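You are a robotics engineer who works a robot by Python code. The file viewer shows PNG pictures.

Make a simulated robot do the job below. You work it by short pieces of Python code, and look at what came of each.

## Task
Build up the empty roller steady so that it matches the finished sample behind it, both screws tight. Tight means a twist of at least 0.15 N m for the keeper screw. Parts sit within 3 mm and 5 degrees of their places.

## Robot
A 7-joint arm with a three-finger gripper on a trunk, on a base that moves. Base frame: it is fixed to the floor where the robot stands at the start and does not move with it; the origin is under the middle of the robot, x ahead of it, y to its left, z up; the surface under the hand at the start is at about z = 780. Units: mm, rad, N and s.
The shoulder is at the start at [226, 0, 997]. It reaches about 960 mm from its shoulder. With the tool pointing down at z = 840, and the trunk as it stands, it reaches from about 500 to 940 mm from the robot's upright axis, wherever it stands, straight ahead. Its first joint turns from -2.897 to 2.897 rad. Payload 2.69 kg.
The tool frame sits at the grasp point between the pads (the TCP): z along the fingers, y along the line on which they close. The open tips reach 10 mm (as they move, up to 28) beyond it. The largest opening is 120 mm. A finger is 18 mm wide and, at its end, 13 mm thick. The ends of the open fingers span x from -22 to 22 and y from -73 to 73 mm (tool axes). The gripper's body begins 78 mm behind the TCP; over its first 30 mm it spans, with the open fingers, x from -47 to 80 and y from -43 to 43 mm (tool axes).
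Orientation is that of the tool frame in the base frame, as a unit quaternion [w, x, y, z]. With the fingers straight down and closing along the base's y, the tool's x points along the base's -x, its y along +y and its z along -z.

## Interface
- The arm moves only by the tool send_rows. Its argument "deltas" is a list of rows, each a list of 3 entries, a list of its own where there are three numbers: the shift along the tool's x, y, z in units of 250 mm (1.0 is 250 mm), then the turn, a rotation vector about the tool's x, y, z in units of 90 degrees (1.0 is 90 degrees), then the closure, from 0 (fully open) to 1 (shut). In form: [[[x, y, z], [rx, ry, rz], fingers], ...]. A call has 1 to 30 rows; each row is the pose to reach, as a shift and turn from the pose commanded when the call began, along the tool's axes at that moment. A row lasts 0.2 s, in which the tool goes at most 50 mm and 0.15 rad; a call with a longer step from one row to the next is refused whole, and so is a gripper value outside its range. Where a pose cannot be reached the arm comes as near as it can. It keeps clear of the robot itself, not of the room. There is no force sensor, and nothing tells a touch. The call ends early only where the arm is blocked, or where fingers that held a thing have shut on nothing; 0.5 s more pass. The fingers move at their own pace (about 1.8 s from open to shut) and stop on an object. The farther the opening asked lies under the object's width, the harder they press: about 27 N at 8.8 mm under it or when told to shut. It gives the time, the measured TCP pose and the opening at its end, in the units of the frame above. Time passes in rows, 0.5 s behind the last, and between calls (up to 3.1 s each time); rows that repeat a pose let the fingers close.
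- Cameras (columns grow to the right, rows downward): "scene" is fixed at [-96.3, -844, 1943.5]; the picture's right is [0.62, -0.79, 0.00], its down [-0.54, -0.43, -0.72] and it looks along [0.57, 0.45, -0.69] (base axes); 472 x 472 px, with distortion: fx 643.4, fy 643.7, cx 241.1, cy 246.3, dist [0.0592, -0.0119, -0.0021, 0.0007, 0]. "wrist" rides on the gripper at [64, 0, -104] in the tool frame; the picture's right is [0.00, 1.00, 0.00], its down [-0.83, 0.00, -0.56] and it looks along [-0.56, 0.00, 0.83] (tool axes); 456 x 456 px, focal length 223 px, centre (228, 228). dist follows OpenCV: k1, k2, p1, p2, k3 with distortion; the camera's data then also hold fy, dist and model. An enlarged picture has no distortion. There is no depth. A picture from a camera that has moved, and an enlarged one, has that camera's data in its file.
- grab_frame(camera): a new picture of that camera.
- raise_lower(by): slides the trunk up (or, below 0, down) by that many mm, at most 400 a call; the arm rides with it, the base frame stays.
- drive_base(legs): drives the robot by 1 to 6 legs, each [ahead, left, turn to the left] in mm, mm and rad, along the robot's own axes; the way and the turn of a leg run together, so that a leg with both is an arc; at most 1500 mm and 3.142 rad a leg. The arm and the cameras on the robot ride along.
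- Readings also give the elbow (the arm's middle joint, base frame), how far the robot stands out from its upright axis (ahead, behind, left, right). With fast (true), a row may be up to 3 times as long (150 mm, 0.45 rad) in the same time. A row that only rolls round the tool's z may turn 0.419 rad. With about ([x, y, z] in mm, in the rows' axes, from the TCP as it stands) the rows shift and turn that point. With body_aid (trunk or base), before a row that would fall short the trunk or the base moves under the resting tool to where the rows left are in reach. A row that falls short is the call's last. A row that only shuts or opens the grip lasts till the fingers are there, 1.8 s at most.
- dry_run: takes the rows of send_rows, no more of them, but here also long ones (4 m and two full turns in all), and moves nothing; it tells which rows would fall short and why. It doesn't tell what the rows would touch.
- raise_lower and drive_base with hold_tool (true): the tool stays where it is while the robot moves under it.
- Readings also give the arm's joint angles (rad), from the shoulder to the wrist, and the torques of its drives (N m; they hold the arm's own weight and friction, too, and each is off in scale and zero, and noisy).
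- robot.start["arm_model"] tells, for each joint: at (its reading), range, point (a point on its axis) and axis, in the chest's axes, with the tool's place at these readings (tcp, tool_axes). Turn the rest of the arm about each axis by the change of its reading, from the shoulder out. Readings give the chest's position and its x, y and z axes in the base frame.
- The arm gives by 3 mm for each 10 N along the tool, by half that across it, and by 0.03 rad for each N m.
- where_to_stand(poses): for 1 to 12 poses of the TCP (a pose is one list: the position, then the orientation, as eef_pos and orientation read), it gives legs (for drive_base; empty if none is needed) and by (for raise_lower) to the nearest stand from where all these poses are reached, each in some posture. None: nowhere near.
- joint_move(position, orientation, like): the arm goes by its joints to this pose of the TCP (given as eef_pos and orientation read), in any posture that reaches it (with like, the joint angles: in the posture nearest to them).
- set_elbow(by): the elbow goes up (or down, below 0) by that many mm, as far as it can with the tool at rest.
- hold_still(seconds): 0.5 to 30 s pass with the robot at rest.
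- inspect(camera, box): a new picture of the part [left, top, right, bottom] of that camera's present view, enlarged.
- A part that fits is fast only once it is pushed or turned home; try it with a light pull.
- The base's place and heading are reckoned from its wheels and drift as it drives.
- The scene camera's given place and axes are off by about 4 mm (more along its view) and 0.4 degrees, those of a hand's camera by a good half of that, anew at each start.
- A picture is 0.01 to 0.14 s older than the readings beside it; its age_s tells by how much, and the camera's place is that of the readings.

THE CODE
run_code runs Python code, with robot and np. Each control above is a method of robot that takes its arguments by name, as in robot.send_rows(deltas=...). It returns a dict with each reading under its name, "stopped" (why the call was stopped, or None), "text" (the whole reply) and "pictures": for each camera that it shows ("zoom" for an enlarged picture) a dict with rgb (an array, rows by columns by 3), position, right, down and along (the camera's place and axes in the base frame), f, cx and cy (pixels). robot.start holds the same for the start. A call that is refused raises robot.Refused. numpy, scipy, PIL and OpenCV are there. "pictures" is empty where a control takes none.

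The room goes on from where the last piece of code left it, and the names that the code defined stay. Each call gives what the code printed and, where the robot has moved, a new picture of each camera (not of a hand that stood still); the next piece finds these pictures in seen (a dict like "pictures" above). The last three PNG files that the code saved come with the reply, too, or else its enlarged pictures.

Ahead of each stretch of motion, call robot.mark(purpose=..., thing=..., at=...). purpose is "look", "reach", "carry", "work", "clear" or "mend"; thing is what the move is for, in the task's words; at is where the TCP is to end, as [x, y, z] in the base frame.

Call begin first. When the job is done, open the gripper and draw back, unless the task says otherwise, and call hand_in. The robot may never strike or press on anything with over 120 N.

Request:
begin()

```text
The code runs in /workdir/runs/start0.
time: 0.0
eef_pos: [316.9, -420.6, 1032.8]
orientation: [0.0, 0.0, 1.0, 0.0]
opening: 120.0
joint angles: [0.342, 2.014, 1.185, 1.775, 1.042, 1.819, 0.869]
joint torques: [0.29, 13.51, -6.46, -2.64, -0.02, -0.02, -0.11]
elbow: [516.1, -136.5, 1160.1]
trunk travel left (down, up): [-574.0, 40.0]
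robot x, y, heading: [0.4, 1.4, 0.001]
stands out: [591.0, 306.0, 306.0, 502.0]
chest position: [124.7, 1.0, 995.9]
chest axes: [[1.0, 0.0, 0.0], [0.0, 1.0, 0.0], [0.0, 0.0, 1.0]]
at 0 s; pictures: scene, wrist
```

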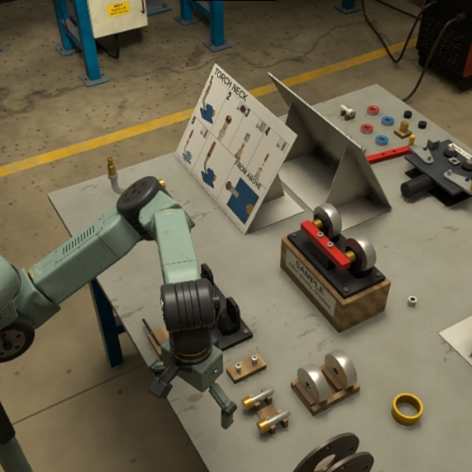

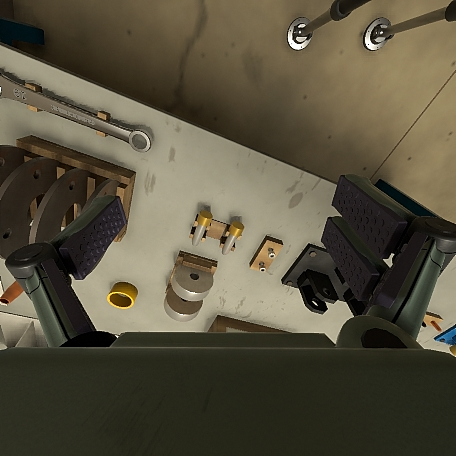

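```python
print(robot.start.keys())
print(robot.start['arm_model'])
for k,v in robot.start['pictures'].items():
    print(k,{a:b for a,b in v.items() if a!='rgb'})
from PIL import Image
def insp(cam,box,name):
    r=robot.inspect(camera=cam,box=box)
    p=r['pictures']['zoom']
    Image.fromarray(np.array(p['rgb'],dtype=np.uint8)).save(name)
    return p
z1=insp('scene',[275,195,395,315],'z1.png')
print({a:b for a,b in z1.items() if a!='rgb'}, np.array(z1['rgb']).shape)
z2=insp('scene',[215,330,365,480-8],'z2.png')
z3=insp('scene',[130,250,280,400],'z3.png')
```

```text
dict_keys(['stopped', 'text', 'time', 'eef_pos', 'orientation', 'opening', 'joint angles', 'joint torques', 'elbow', 'trunk travel left (down, up)', 'robot x, y, heading', 'stands out', 'chest position', 'chest axes', 'pictures', 'arm_model'])
{'at': [0.34139, 2.01376, 1.18438, 1.77517, 1.04196, 1.81933, 0.8697], 'range': [[-2.86234, 2.86234], [-1.15192, 2.16421], [-2.56563, 2.56563], [0.03491, 2.56563], [-2.86234, 2.86234], [-2.00713, 2.00713], [-3.00197, 3.00197]], 'point': [[100.0, 0.0, 100.0], [100.0, 0.0, 0.0], [192.0, -32.7, 46.3], [390.2, -137.8, 166.3], [344.3, -239.4, 211.9], [191.2, -420.6, 272.2], [191.1, -420.6, 202.2]], 'axis': [[0.0, 0.0, -1.0], [-0.3347, -0.9423, 0.0], [0.8514, -0.3024, 0.4286], [0.2479, -0.488, -0.8369], [-0.6254, -0.7404, 0.2464], [0.7639, -0.6454, -0.0003], [-0.0004, -0.0001, -1.0]], 'slides': [False, False, False, False, False, False, False], 'tcp': [191.0, -420.6, 36.8], 'tool_axes': [[-1.0, 0.0005, 0.0004], [0.0005, 1.0, -0.0001], [-0.0004, -0.0001, -1.0]]}
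scene {'position': array([ -96.3, -844. , 1943.5]), 'right': array([ 0.619 , -0.7854,  0.    ]), 'down': array([-0.5438, -0.4286, -0.7216]), 'along': array([ 0.5667,  0.4466, -0.6924]), 'f': 643.4, 'cx': 241.1, 'cy': 246.3, 'fy': 643.7, 'dist': array([ 0.0592, -0.0119, -0.0021,  0.0007,  0.    ]), 'model': 'radial', 'age_s': 0.053}
wrist {'position': array([ 254.5, -420.6, 1138.8]), 'right': array([-0.0037,  1.    ,  0.0021]), 'down': array([0.8315, 0.002 , 0.5555]), 'along': array([ 0.5554,  0.0039, -0.8315]), 'f': 223.1, 'cx': 228.0, 'cy': 228.0, 'age_s': 0.043}
{'position': array([ -96.3, -844. , 1943.5]), 'right': array([ 0.619 , -0.7854,  0.    ]), 'down': array([-0.5438, -0.4286, -0.7216]), 'along': array([ 0.5667,  0.4466, -0.6924]), 'f': 2535.0, 'cx': -132.9, 'cy': 201.5, 'age_s': 0.053} (472, 472, 3)
at 0 s; pictures: z1.png, z2.png, z3.png
```

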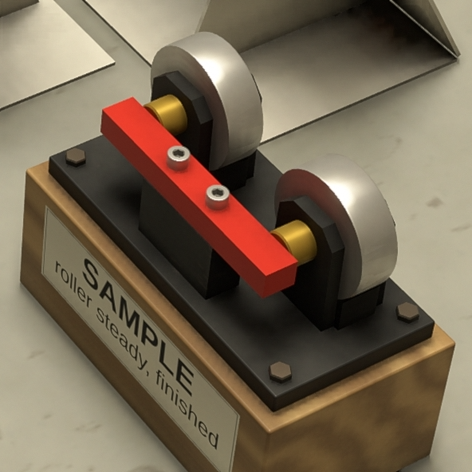

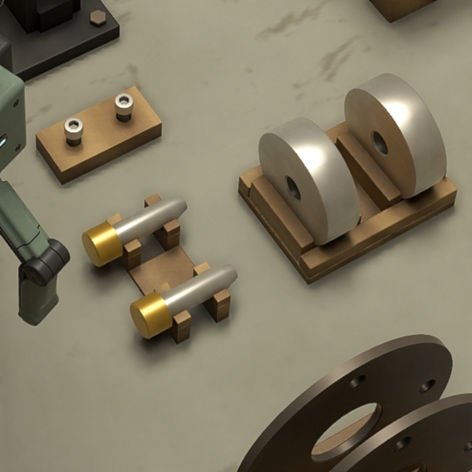

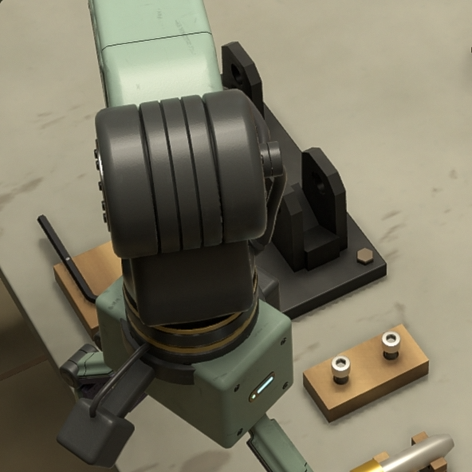

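```python
w1=insp('wrist',[150,190,300,340],'z1.png')
w2=insp('wrist',[250,190,400,340],'z2.png')
z3=insp('scene',[330,80,472,222],'z3.png')
```

```text
at 0 s; pictures: z1.png, z2.png, z3.png
```

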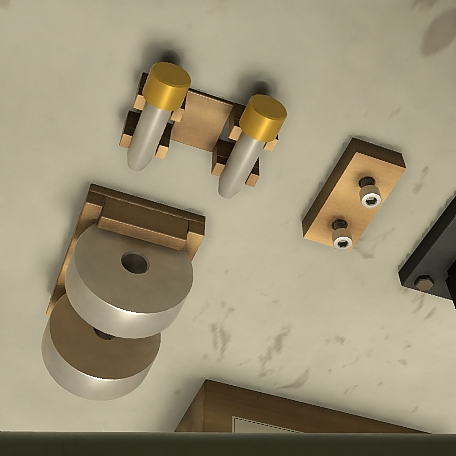

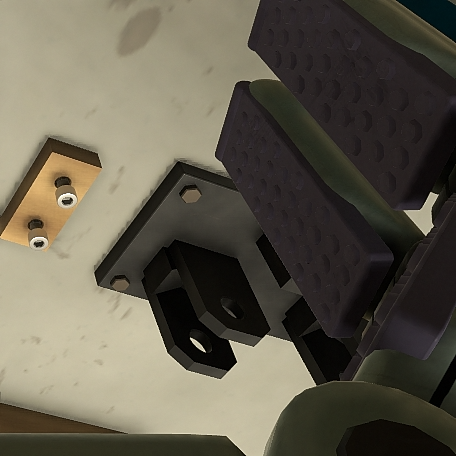

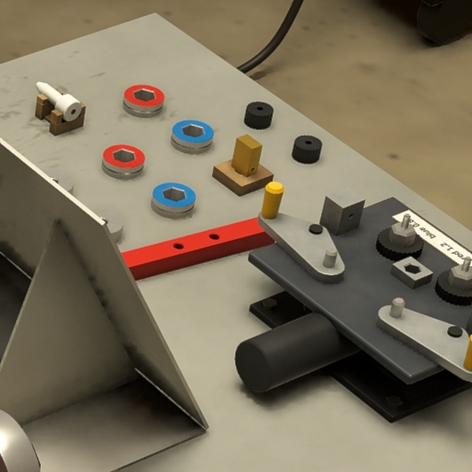

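```python
a=insp('scene',[60,130,260,330],'z1.png')
a=insp('scene',[160,50,340,230],'z2.png')
a=insp('wrist',[356,250,456,350],'z3.png')
```

```text
at 0 s; pictures: z1.png, z2.png, z3.png
```

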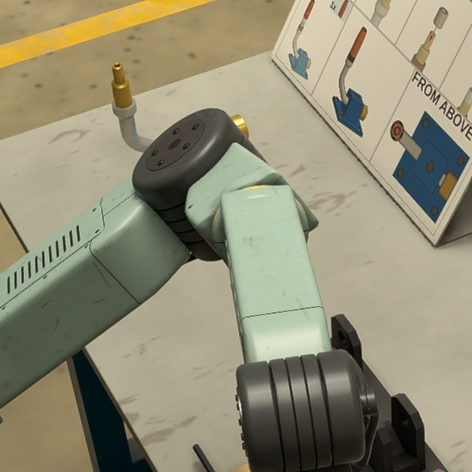

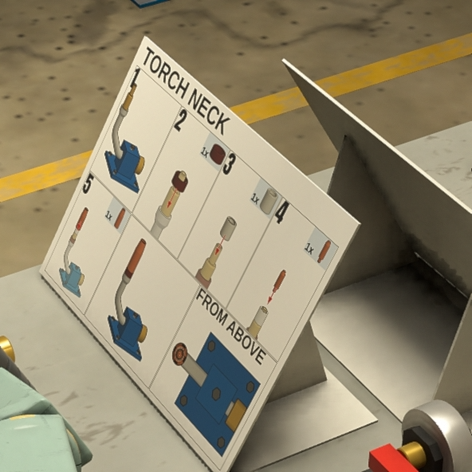

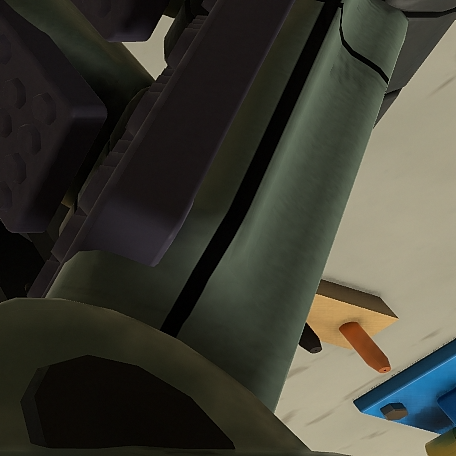

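```python
import cv2
from scipy.spatial.transform import Rotation as Rot
from scipy.optimize import least_squares
np.set_printoptions(precision=3,suppress=True,linewidth=150)
def ray(p,u,v):
    fx=p['f']; fy=p.get('fy',fx)
    if 'dist' in p and p['dist'] is not None:
        K=np.array([[fx,0,p['cx']],[0,fy,p['cy']],[0,0,1]])
        x,y=cv2.undistortPoints(np.array([[[u,v]]],float),K,np.array(p['dist'],float))[0,0]
    else:
        x=(u-p['cx'])/fx; y=(v-p['cy'])/fy
    d=np.array(p['right'])*x+np.array(p['down'])*y+np.array(p['along'])
    return np.array(p['position'],float),d/np.linalg.norm(d)
def onz(p,u,v,z):
    o,d=ray(p,u,v); return o+d*(z-o[2])/d[2]
def proj(p,X):
    X=np.atleast_2d(np.array(X,float))-np.array(p['position'])
    x=X@np.array(p['right']); y=X@np.array(p['down']); z=X@np.array(p['along'])
    x=x/z;y=y/z
    if 'dist' in p and p['dist'] is not None:
        k1,k2,p1,p2,k3=p['dist']; r2=x*x+y*y; k=1+k1*r2+k2*r2**2+k3*r2**3
        x,y=x*k+2*p1*x*y+p2*(r2+2*x*x), y*k+p1*(r2+2*y*y)+2*p2*x*y
    return np.stack([x*p['f']+p['cx'],y*p.get('fy',p['f'])+p['cy']],1)
def tri(*obs):
    A=np.zeros((3,3));b=np.zeros(3);rs=[]
    for p,u,v in obs:
        o,d=ray(p,u,v);M=np.eye(3)-np.outer(d,d);A+=M;b+=M@o;rs.append((o,M))
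    X=np.linalg.solve(A,b)
    return X,[round(float(np.linalg.norm(M@(X-o))),2) for o,M in rs]
S0=robot.start['pictures']['scene'];W0=robot.start['pictures']['wrist']
for n,(u,v) in dict(c1=(48,193),edge=(209,471),c2=(378,84),keepL=(367,160),keepR=(409,151),e2=(471,138),ring=(407,410),nut=(412,301)).items():
    print(n,onz(S0,u,v,780))
print('screwA',tri((z2,73,126),(w1,372,199)))
print('screwB',tri((z2,124,101),(w1,343,242)))
print('roller hole',tri((z2,293,187),(w1,134,263)))
print('pin1 head',tri((z2,93,249),(w1,265,106)))
print('pin2 head',tri((z2,142,319),(w1,170,75)))
z3=insp('scene',[130,250,280,400],'z3.png')
print('bolt',tri((z3,365,255),(w2,120,284)))
a=insp('scene',[355,125,425,195],'z1.png')
a=insp('scene',[125,300,205,380],'z2.png')
a=insp('scene',[180,255,280,355],'z3.png')
```

```text
c1 [687.617 472.345 780.   ]
edge [ 331.829 -428.555  780.   ]
c2 [1797.493   37.646  780.   ]
keepL [1386.734 -159.43   780.   ]
keepR [1505.277 -236.94   780.   ]
e2 [1684.363 -356.026  780.   ]
ring [ 685.244 -661.623  780.   ]
nut [ 960.194 -531.134  780.   ]
screwA (array([ 543.724, -331.484,  802.576]), [0.47, 0.47])
screwB (array([ 580.462, -347.11 ,  804.477]), [0.27, 0.27])
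roller hole (array([ 580.115, -485.158,  825.869]), [1.09, 1.09])
pin1 head (array([ 475.494, -401.868,  800.344]), [1.57, 1.57])
pin2 head (array([ 453.843, -457.461,  801.534]), [1.74, 1.74])
bolt (array([ 636.046, -280.789,  790.912]), [0.72, 0.72])
at 0 s; pictures: z1.png, z2.png, z3.png
```

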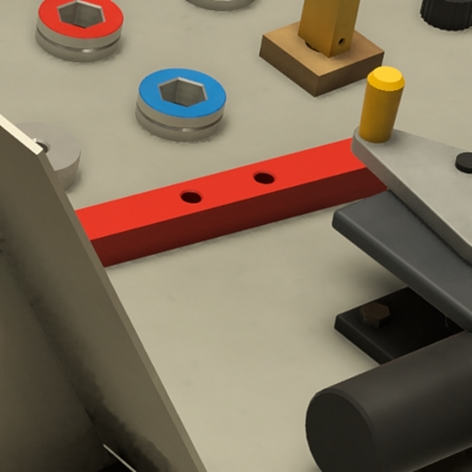

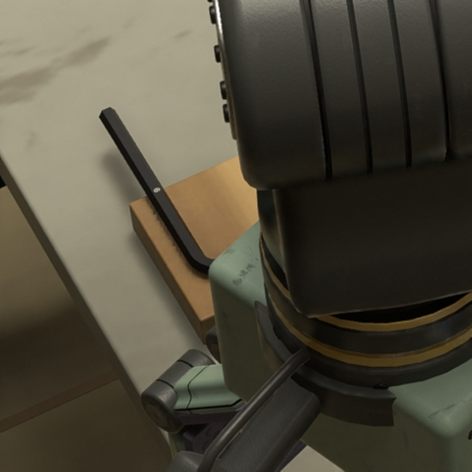

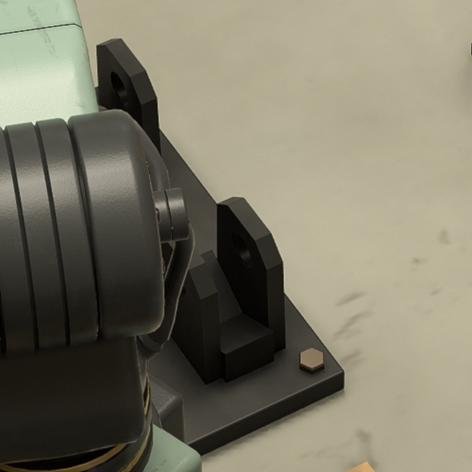

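```python
def big(cam,box,name=None,n=None):
    """mosaic of enlarged pictures -> one undistorted picture"""
    l,t,r,b=box
    base=472 if cam=='scene' else 456
    tile=base/6
    nx=int(np.ceil((r-l)/(tile*0.9)));ny=int(np.ceil((b-t)/(tile*0.9)))
    ts=int(round(tile))
    ps=[]
    for i in range(nx):
        for j in range(ny):
            x0=int(round(l+(r-l-ts)*i/max(nx-1,1))); y0=int(round(t+(b-t-ts)*j/max(ny-1,1)))
            x0=min(max(x0,0),base-ts);y0=min(max(y0,0),base-ts)
            ps.append(robot.inspect(camera=cam,box=[x0,y0,x0+ts,y0+ts])['pictures']['zoom'])
    f=np.mean([p['f'] for p in ps])
    xs=[];ys=[]
    for p in ps:
        h,w=np.array(p['rgb']).shape[:2]
        xs+=[(0-p['cx'])/p['f'],(w-1-p['cx'])/p['f']];ys+=[(0-p['cy'])/p['f'],(h-1-p['cy'])/p['f']]
    cx=-min(xs)*f;cy=-min(ys)*f;W=int((max(xs)-min(xs))*f);H=int((max(ys)-min(ys))*f)
    out=np.zeros((H,W,3),np.uint8)
    for p in ps:
        s=f/p['f'];M=np.array([[s,0,cx-s*p['cx']],[0,s,cy-s*p['cy']]])
        im=np.array(p['rgb'],dtype=np.uint8)
        a=cv2.warpAffine(im,M,(W,H),flags=cv2.INTER_CUBIC,borderMode=cv2.BORDER_REPLICATE)
        m=cv2.warpAffine(np.ones(im.shape[:2],np.uint8),M,(W,H),flags=cv2.INTER_NEAREST)
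        out[m>0]=a[m>0]
    q={k:v for k,v in ps[0].items()};q.update(rgb=out,f=f,cx=cx,cy=cy)
    if name: Image.fromarray(out).save(name)
    return q
def gam(p,g=0.5):
    return (255*(np.array(p['rgb'])/255.)**g).astype(np.uint8)
SS=big('scene',[275,195,395,315])
Image.fromarray(cv2.resize(gam(SS,0.55),None,fx=2,fy=2,interpolation=cv2.INTER_CUBIC)).save('z1.png')
print(SS['rgb'].shape)
SP=big('scene',[220,335,370,445])
Image.fromarray(cv2.resize(gam(SP,0.8),None,fx=1.5,fy=1.5,interpolation=cv2.INTER_CUBIC)).save('z2.png')
WP=big('wrist',[155,195,355,330])
Image.fromarray(gam(WP,0.6)).save('z3.png')
```

```text
(715, 715, 3)
at 0 s; pictures: z1.png, z2.png, z3.png
```

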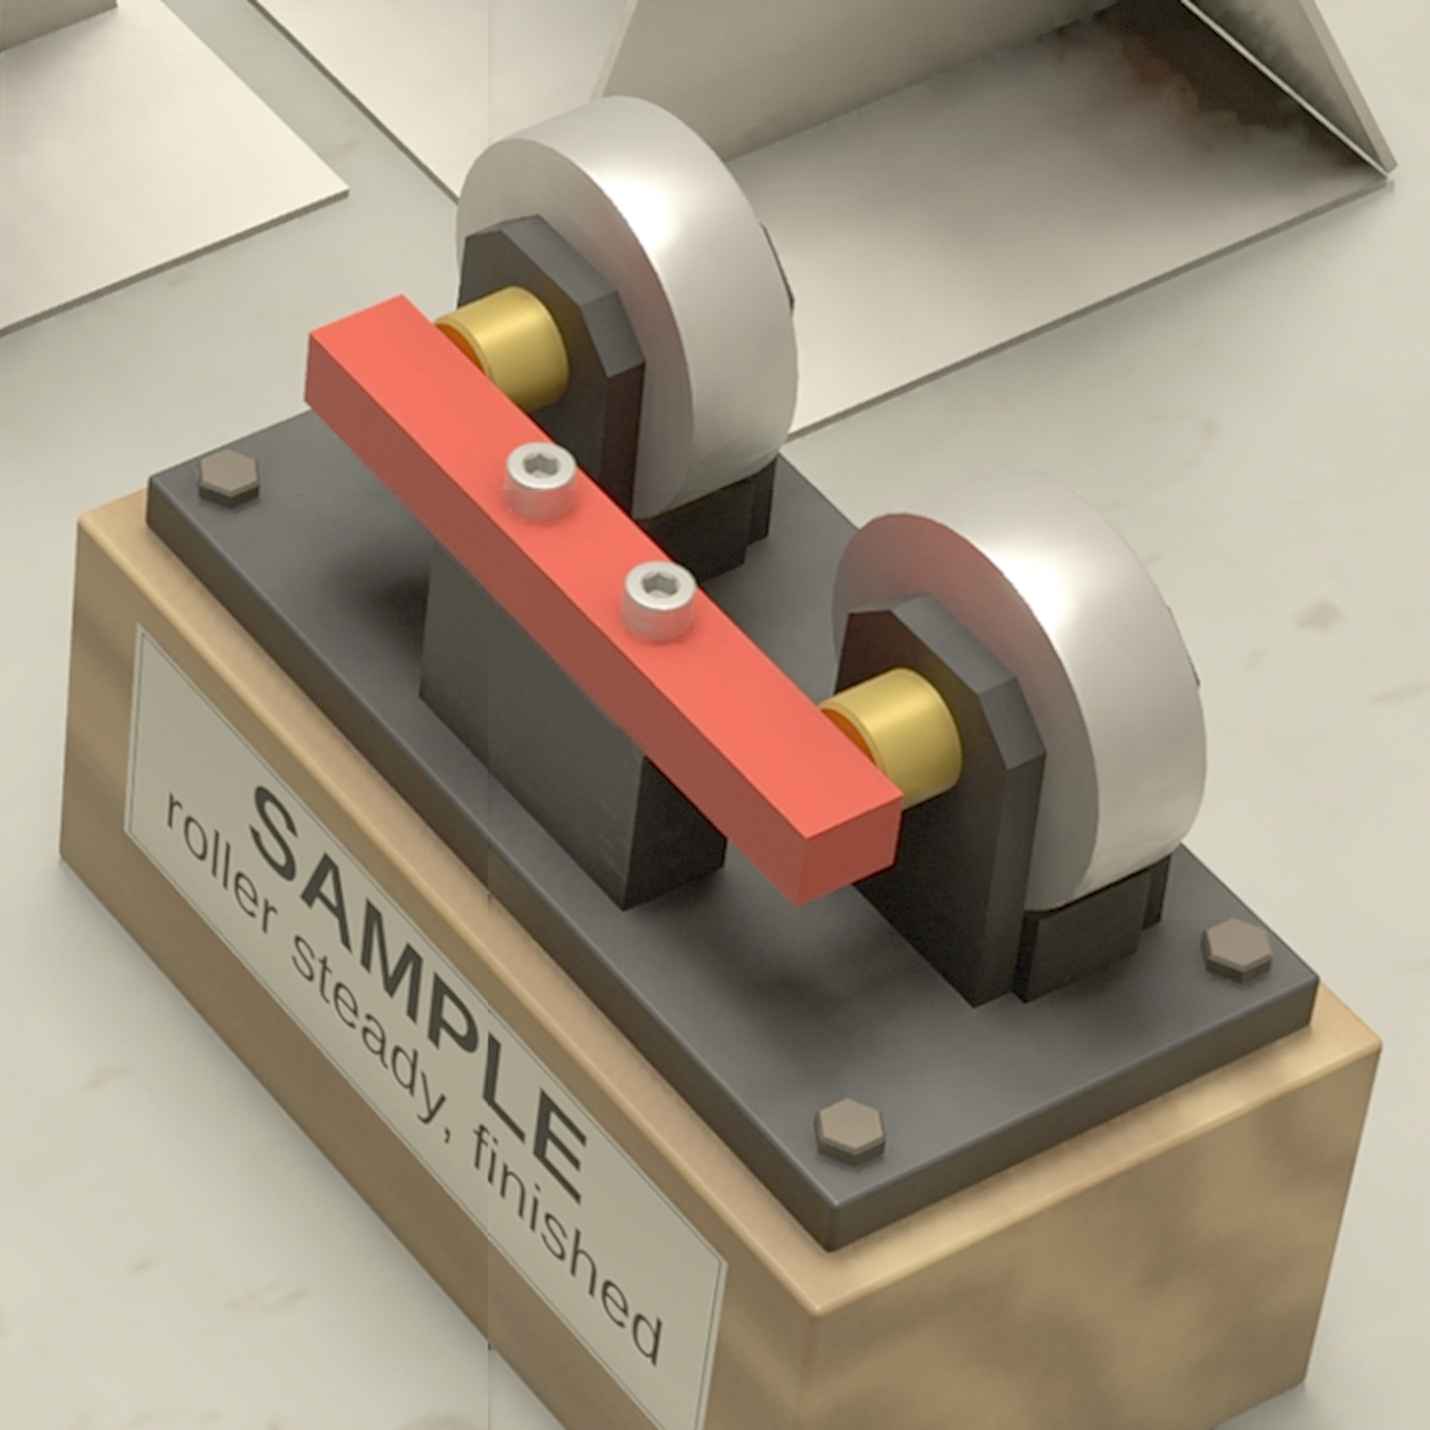

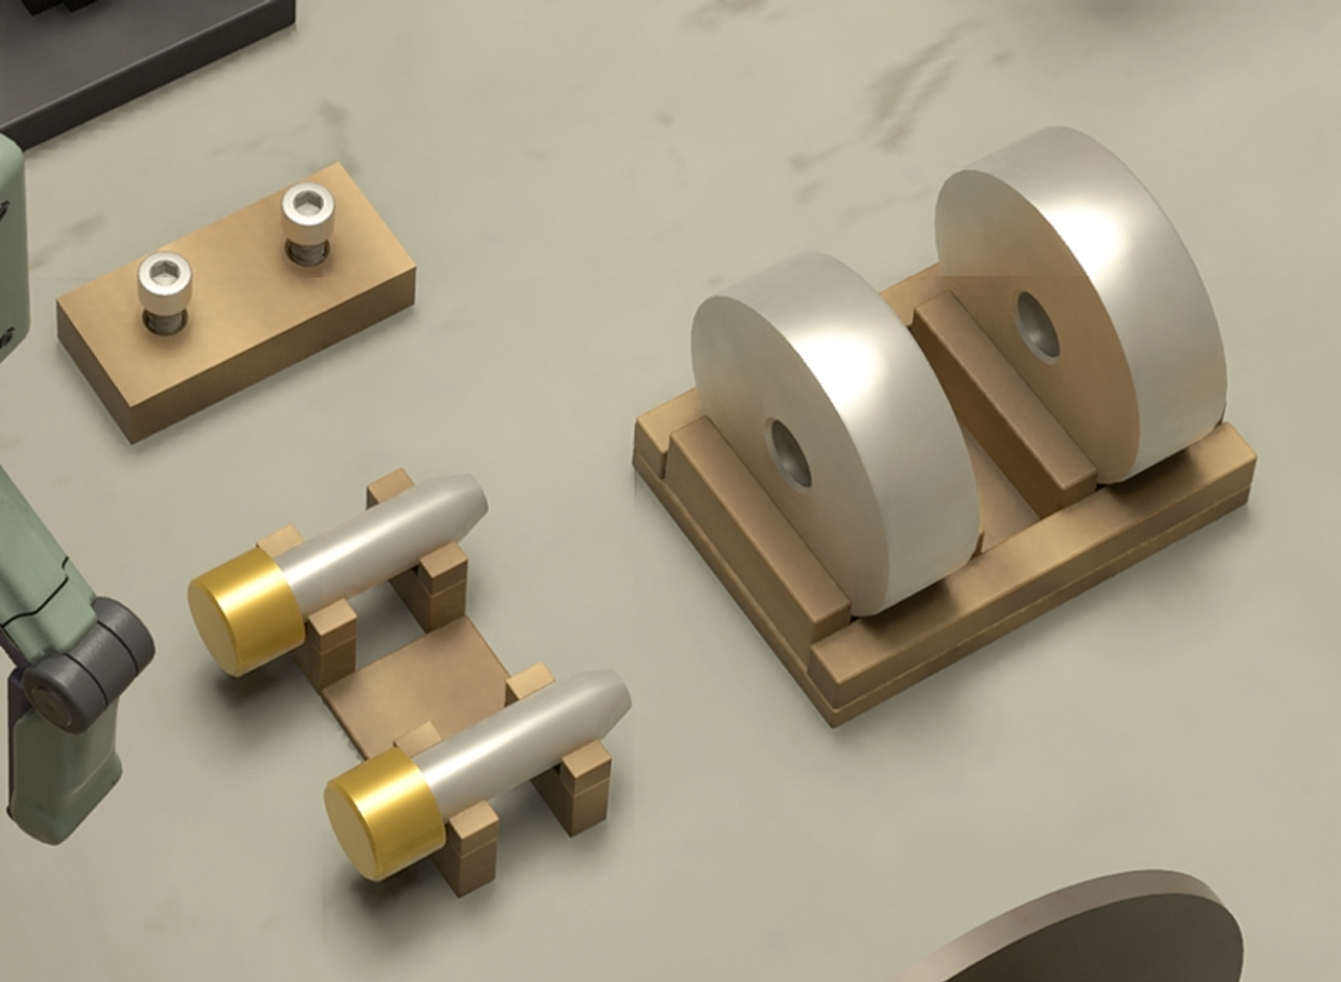

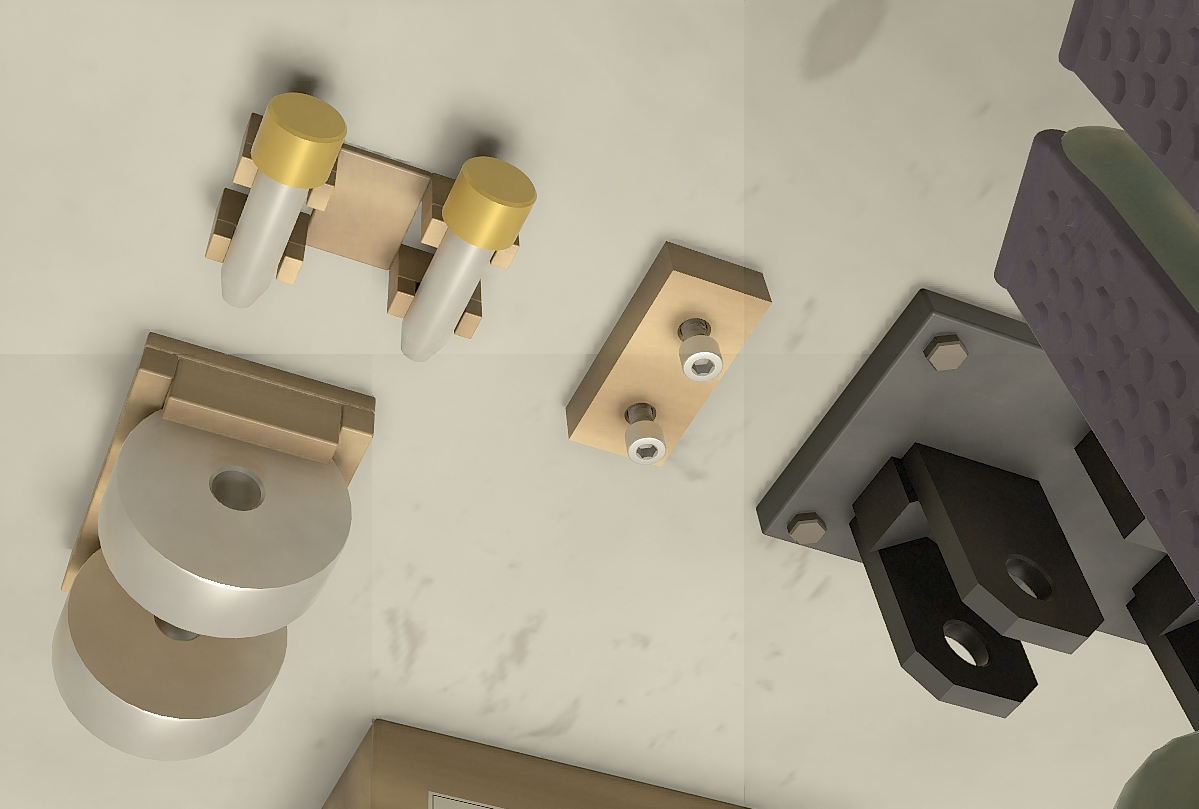

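```python
def scaled(p,s):
    q=dict(p);q['f']=p['f']*s;q['cx']=(p['cx']+.5)*s-.5;q['cy']=(p['cy']+.5)*s-.5
    q['rgb']=cv2.resize(np.array(p['rgb'],dtype=np.uint8),None,fx=s,fy=s,interpolation=cv2.INTER_CUBIC);return q
SS2=scaled(SS,2);SP15=scaled(SP,1.5)
def fit(obs,init,fixed={},verbose=True):
    names=list(init)
    def res(x):
        d=dict(zip(names,x));d.update(fixed);r=[]
        c,s=np.cos(d['th']),np.sin(d['th'])
        for p,e,uv in obs:
            a,b,h=eval(e,{'np':np},d)
            r+=list(proj(p,[d['X']+c*a-s*b,d['Y']+s*a+c*b,d['Z']+h])[0]-uv)
        return np.array(r)
    o=least_squares(res,[init[n] for n in names])
    d=dict(zip(names,o.x))
    if verbose: print({k:round(float(v),3 if k=='th' else 2) for k,v in d.items()},'rms',np.sqrt(np.mean(o.fun**2)).round(2),'max',np.abs(o.fun).max().round(2))
    d.update(fixed);return d
O=[('-wa,wb,wh',(80,520)),('-wa,-wb,wh',(818,1315)),('wa,-wb,wh',(1382,1043)),('-wa,wb,0',(60,858)),('wa,-wb,0',(1305,1380)),
('-pa,pb,wh+ph',(150,478)),('-pa,-pb,wh+ph',(836,1205)),('pa,-pb,wh+ph',(1320,977)),('-pa,pb,wh',(147,523)),('-pa,-pb,wh',(831,1250)),('pa,-pb,wh',(1311,1021)),
('-ba,bb,wh+bh',(228,472)),('-ba,-bb,wh+bh',(851,1125)),('ba,-bb,wh+bh',(1238,943)),
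('ka-kw,kb,wh+k2',(310,334)),('ka+kw,kb,wh+k2',(402,295)),('ka+kw,-kb,wh+k2',(903,797)),('ka-kw,-kb,wh+k2',(807,839)),
('ka-kw,kb,wh+k1',(304,400)),('ka-kw,-kb,wh+k1',(799,905)),('ka+kw,-kb,wh+k1',(894,862)),
('ka-qw,qb,wh+ph',(420,696)),('ka-qw,-qb,wh+ph',(624,909)),('ka+qw,-qb,wh+ph',(724,866)),
('ka,sb,wh+sh',(541,465)),('ka,-sb,wh+sh',(660,585)),
('c1,-rb-cw,wh+ph',(975,1006)),('c2,-rb-cw,wh+ph',(1012,990)),('c1,-rb-cw,wh+cs',(1006,769)),('c2,-rb-cw,wh+cs',(1044,753)),
('c1,-rb-ct,wh+ch',(977,692)),('c2,-rb-ct,wh+ch',(1015,677)),('c1,-rb+ct,wh+ch',(890,609)),('c2,-rb+ct,wh+ch',(928,593)),('c1,-rb+cw,wh+cs',(849,614)),
('c1,rb-cw,wh+cs',(608,377)),('c2,rb-cw,wh+cs',(645,363)),('c1,rb-ct,wh+ch',(581,305)),('c2,rb-ct,wh+ch',(617,291)),('c1,rb+ct,wh+ch',(502,229)),('c2,rb+ct,wh+ch',(539,215)),('c1,rb+cw,wh+cs',(466,236)),
('c4,-rb-cw,wh+ph',(1160,920))]
init=dict(X=850,Y=-320,th=-.37,wa=65,wb=130,wh=80,pa=60,pb=120,ph=10,ba=45,bb=105,bh=14,ka=-30,kw=10,kb=80,k1=50,k2=65,qw=11,qb=35,sb=20,sh=75,c1=0,c2=8,c4=45,rb=60,cw=25,ct=15,cs=65,ch=80)
MS=fit([(SS2,e,uv) for e,uv in O],init,dict(Z=780))
for n,a,b in [('scrA',(166,272),(703,366)),('scrB',(308,203),(647,450)),('blk nr top',(132,404),(673,270)),('blk nl top',(57,299),(772,301)),('blk fr top',(416,266),(569,438)),('blk nr bot',(133,443),(667,241)),('blk fr bot',(414,303),(566,408)),
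 ('pin1 face',(215,627),(499,182)),('pin2 face',(352,829),(307,119)),('roll hole',(788,455),(237,488)),('rack nr bot',(835,727),(150,332)),('rack nl bot',(633,463),(375,397))]:
    print(n,tri((SP15,*a),(WP,*b)))
print(tri((SS2,60,858),(WP,375,719)))
```

```text
{'X': 875.5, 'Y': -355.36, 'th': -0.371, 'wa': 66.56, 'wb': 123.3, 'wh': 98.86, 'pa': 56.58, 'pb': 113.37, 'ph': 13.82, 'ba': 45.44, 'bb': 102.22, 'bh': 18.51, 'ka': -34.83, 'kw': 10.83, 'kb': 79.49, 'k1': 56.26, 'k2': 73.35, 'qw': 11.58, 'qb': 33.51, 'sb': 18.92, 'sh': 81.81, 'c1': -5.08, 'c2': 3.48, 'c4': 40.09, 'rb': 61.73, 'cw': 24.19, 'ct': 12.86, 'cs': 75.78, 'ch': 85.85} rms 2.08 max 7.12
scrA (array([ 544.574, -331.775,  803.422]), [0.25, 0.25])
scrB (array([ 580.029, -347.339,  806.078]), [0.24, 0.24])
blk nr top (array([ 520.07 , -340.93 ,  784.215]), [0.28, 0.28])
blk nl top (array([ 534.184, -306.138,  781.911]), [0.4, 0.4])
blk fr top (array([ 591.809, -371.687,  788.267]), [0.02, 0.02])
blk nr bot (array([ 521.063, -340.264,  766.311]), [0.24, 0.24])
blk fr bot (array([ 592.132, -371.396,  772.34 ]), [0.05, 0.05])
pin1 face (array([ 475.927, -400.316,  799.738]), [0.72, 0.72])
pin2 face (array([ 452.173, -456.961,  803.411]), [0.97, 0.97])
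roll hole (array([ 580.224, -484.801,  824.579]), [0.51, 0.51])
rack nr bot (array([ 554.56 , -518.983,  776.051]), [1.06, 1.06])
rack nl bot (array([ 585.623, -441.114,  774.517]), [0.69, 0.69])
(array([ 609.854, -394.202,  975.524]), [81.41, 81.41])
at 0 s; pictures: none, as the robot has not moved
```

```python
TT=np.linspace(0,1,181)
def l2w(d,L):
    c,s=np.cos(d['th']),np.sin(d['th']);L=np.atleast_2d(L)
    return np.stack([d['X']+c*L[:,0]-s*L[:,1],d['Y']+s*L[:,0]+c*L[:,1],d['Z']+L[:,2]],1)
def w2l(d,P):
    c,s=np.cos(d['th']),np.sin(d['th']);P=np.atleast_2d(P)-[d['X'],d['Y'],d['Z']]
    return np.stack([c*P[:,0]+s*P[:,1],-s*P[:,0]+c*P[:,1],P[:,2]],1)
def ca(a,b,h,r): t=TT*2*np.pi; return np.stack([a+0*t,b+r*np.cos(t),h+r*np.sin(t)],1)
def cz(a,b,h,r): t=TT*2*np.pi; return np.stack([a+r*np.cos(t),b+r*np.sin(t),h+0*t],1)
def ln(p,q): return np.array([p,q],float)
ENV=dict(np=np,ca=ca,cz=cz,ln=ln)
def sdist(P,uv):
    uv=np.array(uv,float)
    A=P[:-1];B=P[1:];D=B-A;L=np.linalg.norm(D,axis=1)+1e-9
    t=np.clip(((uv-A)*D).sum(1)/L**2,0,1);i=np.argmin(np.linalg.norm(A+D*t[:,None]-uv,axis=1))
    e=uv-A[i];return (D[i,0]*e[1]-D[i,1]*e[0])/L[i]
def resid(obs,d,camf=lambda p:p):
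    r=[]
    for p,e,uv in obs:
        L=np.array(eval(e,ENV,d),float);P=proj(camf(p),l2w(d,L))
        if L.ndim==1: r+=list(P[0]-uv)
        else: r+=[sdist(P,q) for q in uv]
    return np.array(r)
def fit(obs,init,fixed={},verbose=True,camf=lambda p:p):
    names=list(init)
    def res(x):
        d=dict(fixed);d.update(zip(names,x));return resid(obs,d,camf)
    o=least_squares(res,[init[n] for n in names])
    d=dict(zip(names,o.x))
    if verbose: print({k:round(float(v),4 if k=='th' else 2) for k,v in d.items()},'rms',np.sqrt(np.mean(o.fun**2)).round(2),'max',np.abs(o.fun).max().round(2))
    e=dict(fixed);e.update(d);return e
OR_s=[('-ra,-rb,0',(835,727)),('-ra,rb,0',(633,463)),('ra,-rb,0',(1247,501)),
('a1,0,hc',(788,455)),('a2,0,hc',(1037,327)),
('ca(a1,0,hc,R)',[(692,345),(720,296),(790,345),(857,450),(888,570),(868,615)]),
('ca(a1+w,0,hc,R)',[(815,252),(880,295),(950,405),(979,510)]),
('ca(a2,0,hc,R)',[(936,220),(967,170),(1040,220),(1105,315),(1140,440),(1118,483)]),
('ca(a2+w,0,hc,R)',[(1057,127),(1130,173),(1195,268),(1226,390)])]
MR=fit([(SP15,e,uv) for e,uv in OR_s],dict(X=615,Y=-500,th=-.37,ra=55,rb=42,a1=-43,a2=17,hc=45,R=40,w=26),dict(Z=780))
OR_w=[('-ra,-rb,0',(150,332)),('-ra,rb,0',(375,397)),('ra,-rb,0',(61,585)),('a1,0,hc',(237,488)),
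('ca(a1,0,hc,R)',[(113,480),(135,427),(351,515),(320,573),(250,588),(170,570),(130,535)]),
('ca(a1+w,0,hc,R)',[(99,535),(130,596),(200,633),(250,637),(300,619)]),
('ca(a2,0,hc,R)',[(68,610),(100,680),(195,718),(260,695),(286,645)]),
('ca(a2+w,0,hc,R)',[(53,655),(85,725),(175,760),(235,742)])]
MRw=fit([(WP,e,uv) for e,uv in OR_w],dict(X=615,Y=-500,th=-.37,ra=55,rb=42,a1=-43,a2=17,hc=45,R=40,w=26),dict(Z=780))
for M in (MR,MRw): print(l2w(M,[[M['a1']+M['w']/2,0,M['hc']],[M['a2']+M['w']/2,0,M['hc']]]))
DS={k:v for k,v in MS.items() if k not in('X','Y','th','Z')}
OE_w=[('-pa,-pb,0',(923,288)),('pa,-pb,0',(756,508)),('pa,-pb,ph',(763,532)),('-ba,-bb,bh',(946,355)),('ba,-bb,bh',(807,531)),
('c1,-rb-cw,ph',(917,443)),('c1,-rb-cw,cs',(978,581)),('c1,-rb-ct,ch',(1019,619)),('c1,-rb+ct,ch',(1088,637)),('c1,-rb+cw,cs',(1104,617)),
('c2,-rb-ct,ch',(1002,636)),('c2,-rb+ct,ch',(1071,654)),('c4,-rb-ct,ch',(938,700)),('c4,-rb+ct,ch',(1005,718)),('c3,-rb-ct,ch',(953,685)),('c3,-rb+ct,ch',(1021,703)),('c1,-rb,ah',(1028,579)),('c3,-rb,ah',(966,644))]
ME=fit([(WP,e,uv) for e,uv in OE_w],dict(X=630,Y=-170,th=-.37,Z=780,c3=31,ah=64),DS)
```

```text
{'X': 623.7, 'Y': -502.45, 'th': -0.3733, 'ra': 59.35, 'rb': 41.17, 'a1': -47.57, 'a2': 21.79, 'hc': 46.35, 'R': 39.18, 'w': 24.87} rms 1.33 max 4.09
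{'X': 630.12, 'Y': -504.72, 'th': -0.3641, 'ra': 69.8, 'rb': 41.45, 'a1': -54.0, 'a2': 14.16, 'hc': 45.43, 'R': 40.06, 'w': 23.66} rms 1.71 max 4.49
[[ 590.99  -489.639  826.354]
 [ 655.57  -514.933  826.354]]
[[ 590.713 -489.704  825.428]
 [ 654.405 -513.974  825.428]]
{'X': 623.86, 'Y': -171.42, 'th': -0.3763, 'Z': 780.81, 'c3': 30.84, 'ah': 66.42} rms 1.32 max 2.84
at 0 s; pictures: none, as the robot has not moved
```

```python
def q2R(q): return Rot.from_quat([q[1],q[2],q[3],q[0]])
def R2q(R): x,y,z,w=R.as_quat(); return [float(w),float(x),float(y),float(z)]
def down(xh,tilt=0.):
    """tool pointing down, tool x heading xh (rad); tilt about tool y"""
    return Rot.from_euler('z',xh-np.pi)*q2R([0,0,1,0])*Rot.from_euler('y',tilt)
class C: pass
C.p=np.array(robot.start['eef_pos'],float);C.R=q2R(robot.start['orientation']);C.o=120.;C.last=robot.start
def show(r):
    print('t',r['time'],'stopped',r['stopped'],'pos',r['eef_pos'],'cmd',C.p.round(1),'rot err(tool)',(C.R.inv()*q2R(r['orientation'])).as_rotvec().round(4),'open',r['opening'])
    print('  q',r['joint angles'],'tq',r['joint torques'],'elbow',r['elbow'],'trunk',r['trunk travel left (down, up)'],'base',r['robot x, y, heading'])
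def plan(wps,v=40.,w=0.12,blend=40.,nmin=2):
    """wps: list of (pos,R or None,opening or None). returns poses for rows: eased, corners rounded"""
    P=[C.p.copy()];Rs=[C.R];Os=[C.o]
    for p,R,o in wps:
        P.append(np.array(p,float) if p is not None else P[-1]);Rs.append(R if R is not None else Rs[-1]);Os.append(o if o is not None else Os[-1])
    n=len(P)-1
    rv=[(Rs[i].inv()*Rs[i+1]).as_rotvec() for i in range(n)]
    T=np.array([max(np.linalg.norm(P[i+1]-P[i])/v,np.linalg.norm(rv[i])/w,1e-3) for i in range(n)])
    K=np.r_[0,np.cumsum(T)]
    hb=[0]+[min(blend/v,T[i-1]/2,T[i]/2) for i in range(1,n)]+[0]
    def ramp(x,h): 
        if h<=0: return max(x,0.)
        return 0. if x<=-h else (x if x>=h else (x+h)**2/(4*h))
    def at(s):
        p=P[0].copy();R=Rs[0];o=Os[0]
        for i in range(n):
            f=(ramp(s-K[i],hb[i])-ramp(s-K[i+1],hb[i+1]))/T[i]
            p=p+f*(P[i+1]-P[i]);R=R*Rot.from_rotvec(f*rv[i]);o+=f*(Os[i+1]-Os[i])
        return p,R,o
    N=nmin
    while True:
        k=np.arange(N);wt=np.minimum(1,np.minimum((k+1)/2.5,(N-k)/3.))
        if wt.sum()>=K[-1]: break
        N+=1
    return [at(s) for s in np.cumsum(wt)/wt.sum()*K[-1]]
def torows(poses):
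    return [[[float(x) for x in C.R.inv().apply(p-C.p)/250],[float(x) for x in (C.R.inv()*R).as_rotvec()/(np.pi/2)],float(np.clip(1-o/120,0,1))] for p,R,o in poses]
def send(poses,quiet=False,**kw):
    for i in range(0,len(poses),30):
        ch=poses[i:i+30]
        r=robot.send_rows(deltas=torows(ch),**kw);C.last=r
        C.p,C.R,C.o=np.array(ch[-1][0],float),ch[-1][1],ch[-1][2]
        if r['stopped']:
            print('STOPPED',r['text']);C.p=np.array(r['eef_pos'],float);C.R=q2R(r['orientation']);break
    if not quiet: show(r)
    return r
def go(wps,v=40.,w=0.12,blend=40.,**kw): return send(plan(wps,v,w,blend),**kw)
def dry(poses):
    r=robot.dry_run(deltas=torows(poses));print(r['text']);return r
def mark(purpose,thing,at): robot.mark(purpose=purpose,thing=thing,at=[float(x) for x in at])
TH=-0.373
Rr=down(TH-np.pi/2)
dry([(np.array([590.8,-489.7,925]),Rr,46),(np.array([590.8,-489.7,878]),Rr,46),(np.array([590.8,-489.7,990]),Rr,46),
 (l2w(ME,[17.2,61.7,210])[0],Rr,46),(l2w(ME,[17.2,61.7,118])[0],Rr,46),(l2w(ME,[17.2,61.7,200])[0],Rr,46),(np.array([655,-514.5,878]),Rr,46)])
AM=robot.start['arm_model']
def fk(q,chest=None,axes=None):
    T=np.eye(4);pts=[]
    for i in range(7):
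        a=np.array(AM['axis'][i]);a=a/np.linalg.norm(a);p=np.array(AM['point'][i])
        pts.append((T@np.r_[p,1])[:3])
        R=Rot.from_rotvec(a*(q[i]-AM['at'][i])).as_matrix();M=np.eye(4);M[:3,:3]=R;M[:3,3]=p-R@p;T=T@M
    return (T@np.r_[AM['tcp'],1])[:3],T[:3,:3]@np.array(AM['tool_axes']).T,np.array(pts)
print(fk(np.zeros(7)))
```

```text
every row is in reach
(array([  99.92 ,   -0.024, -955.347]), array([[-1., -0.,  0.],
       [-0.,  1., -0.],
       [-0., -0., -1.]]), array([[ 100.   ,    0.   ,  100.   ],
       [ 100.   ,    0.   ,    0.   ],
       [  99.982,   -0.021, -108.06 ],
       [ 135.276,   -0.024, -360.02 ],
       [  99.977,   -0.073, -475.183],
       [  99.979,   -0.068, -719.947],
       [  99.943,   -0.018, -789.947]]))
at 0 s; pictures: scene, wrist
```

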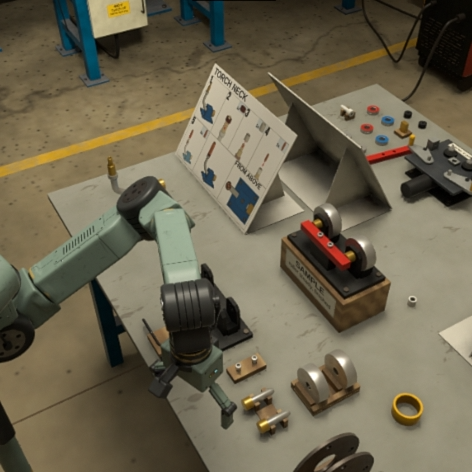

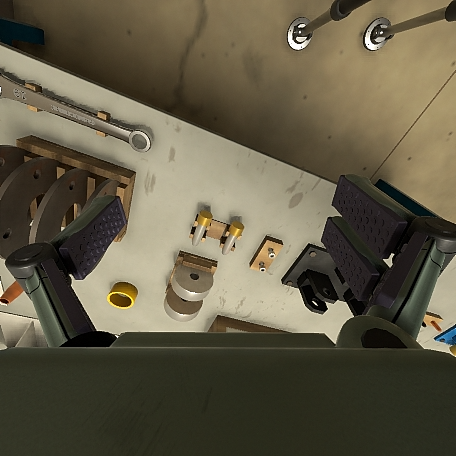

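```python
mark('reach','first roller',[590.8,-489.7,878])
r=go([([570,-485,985],Rr,48),([590.8,-489.7,920],Rr,46)],v=45,w=0.14,blend=60)
W1=big('wrist',[110,110,346,346],'z1.png')
S1=big('scene',[140,225,275,365]);Image.fromarray(gam(scaled(S1,1.5),0.55)).save('z2.png')
```

```text
t 2.8 stopped None pos [591.7, -489.5, 920.7] cmd [ 590.8 -489.7  920. ] rot err(tool) [-0.002 -0.004 -0.   ] open 47.6
  q [0.3, 1.888, 1.58, 1.211, 1.267, 1.677, 0.417] tq [0.24, 21.28, -6.92, -0.68, 0.07, -0.13, -0.17] elbow [539.3, -136.2, 1106.0] trunk [-574.0, 40.0] base [0.4, 1.4, 0.001]
at 3 s; pictures: scene, wrist, z1.png, z2.png
```

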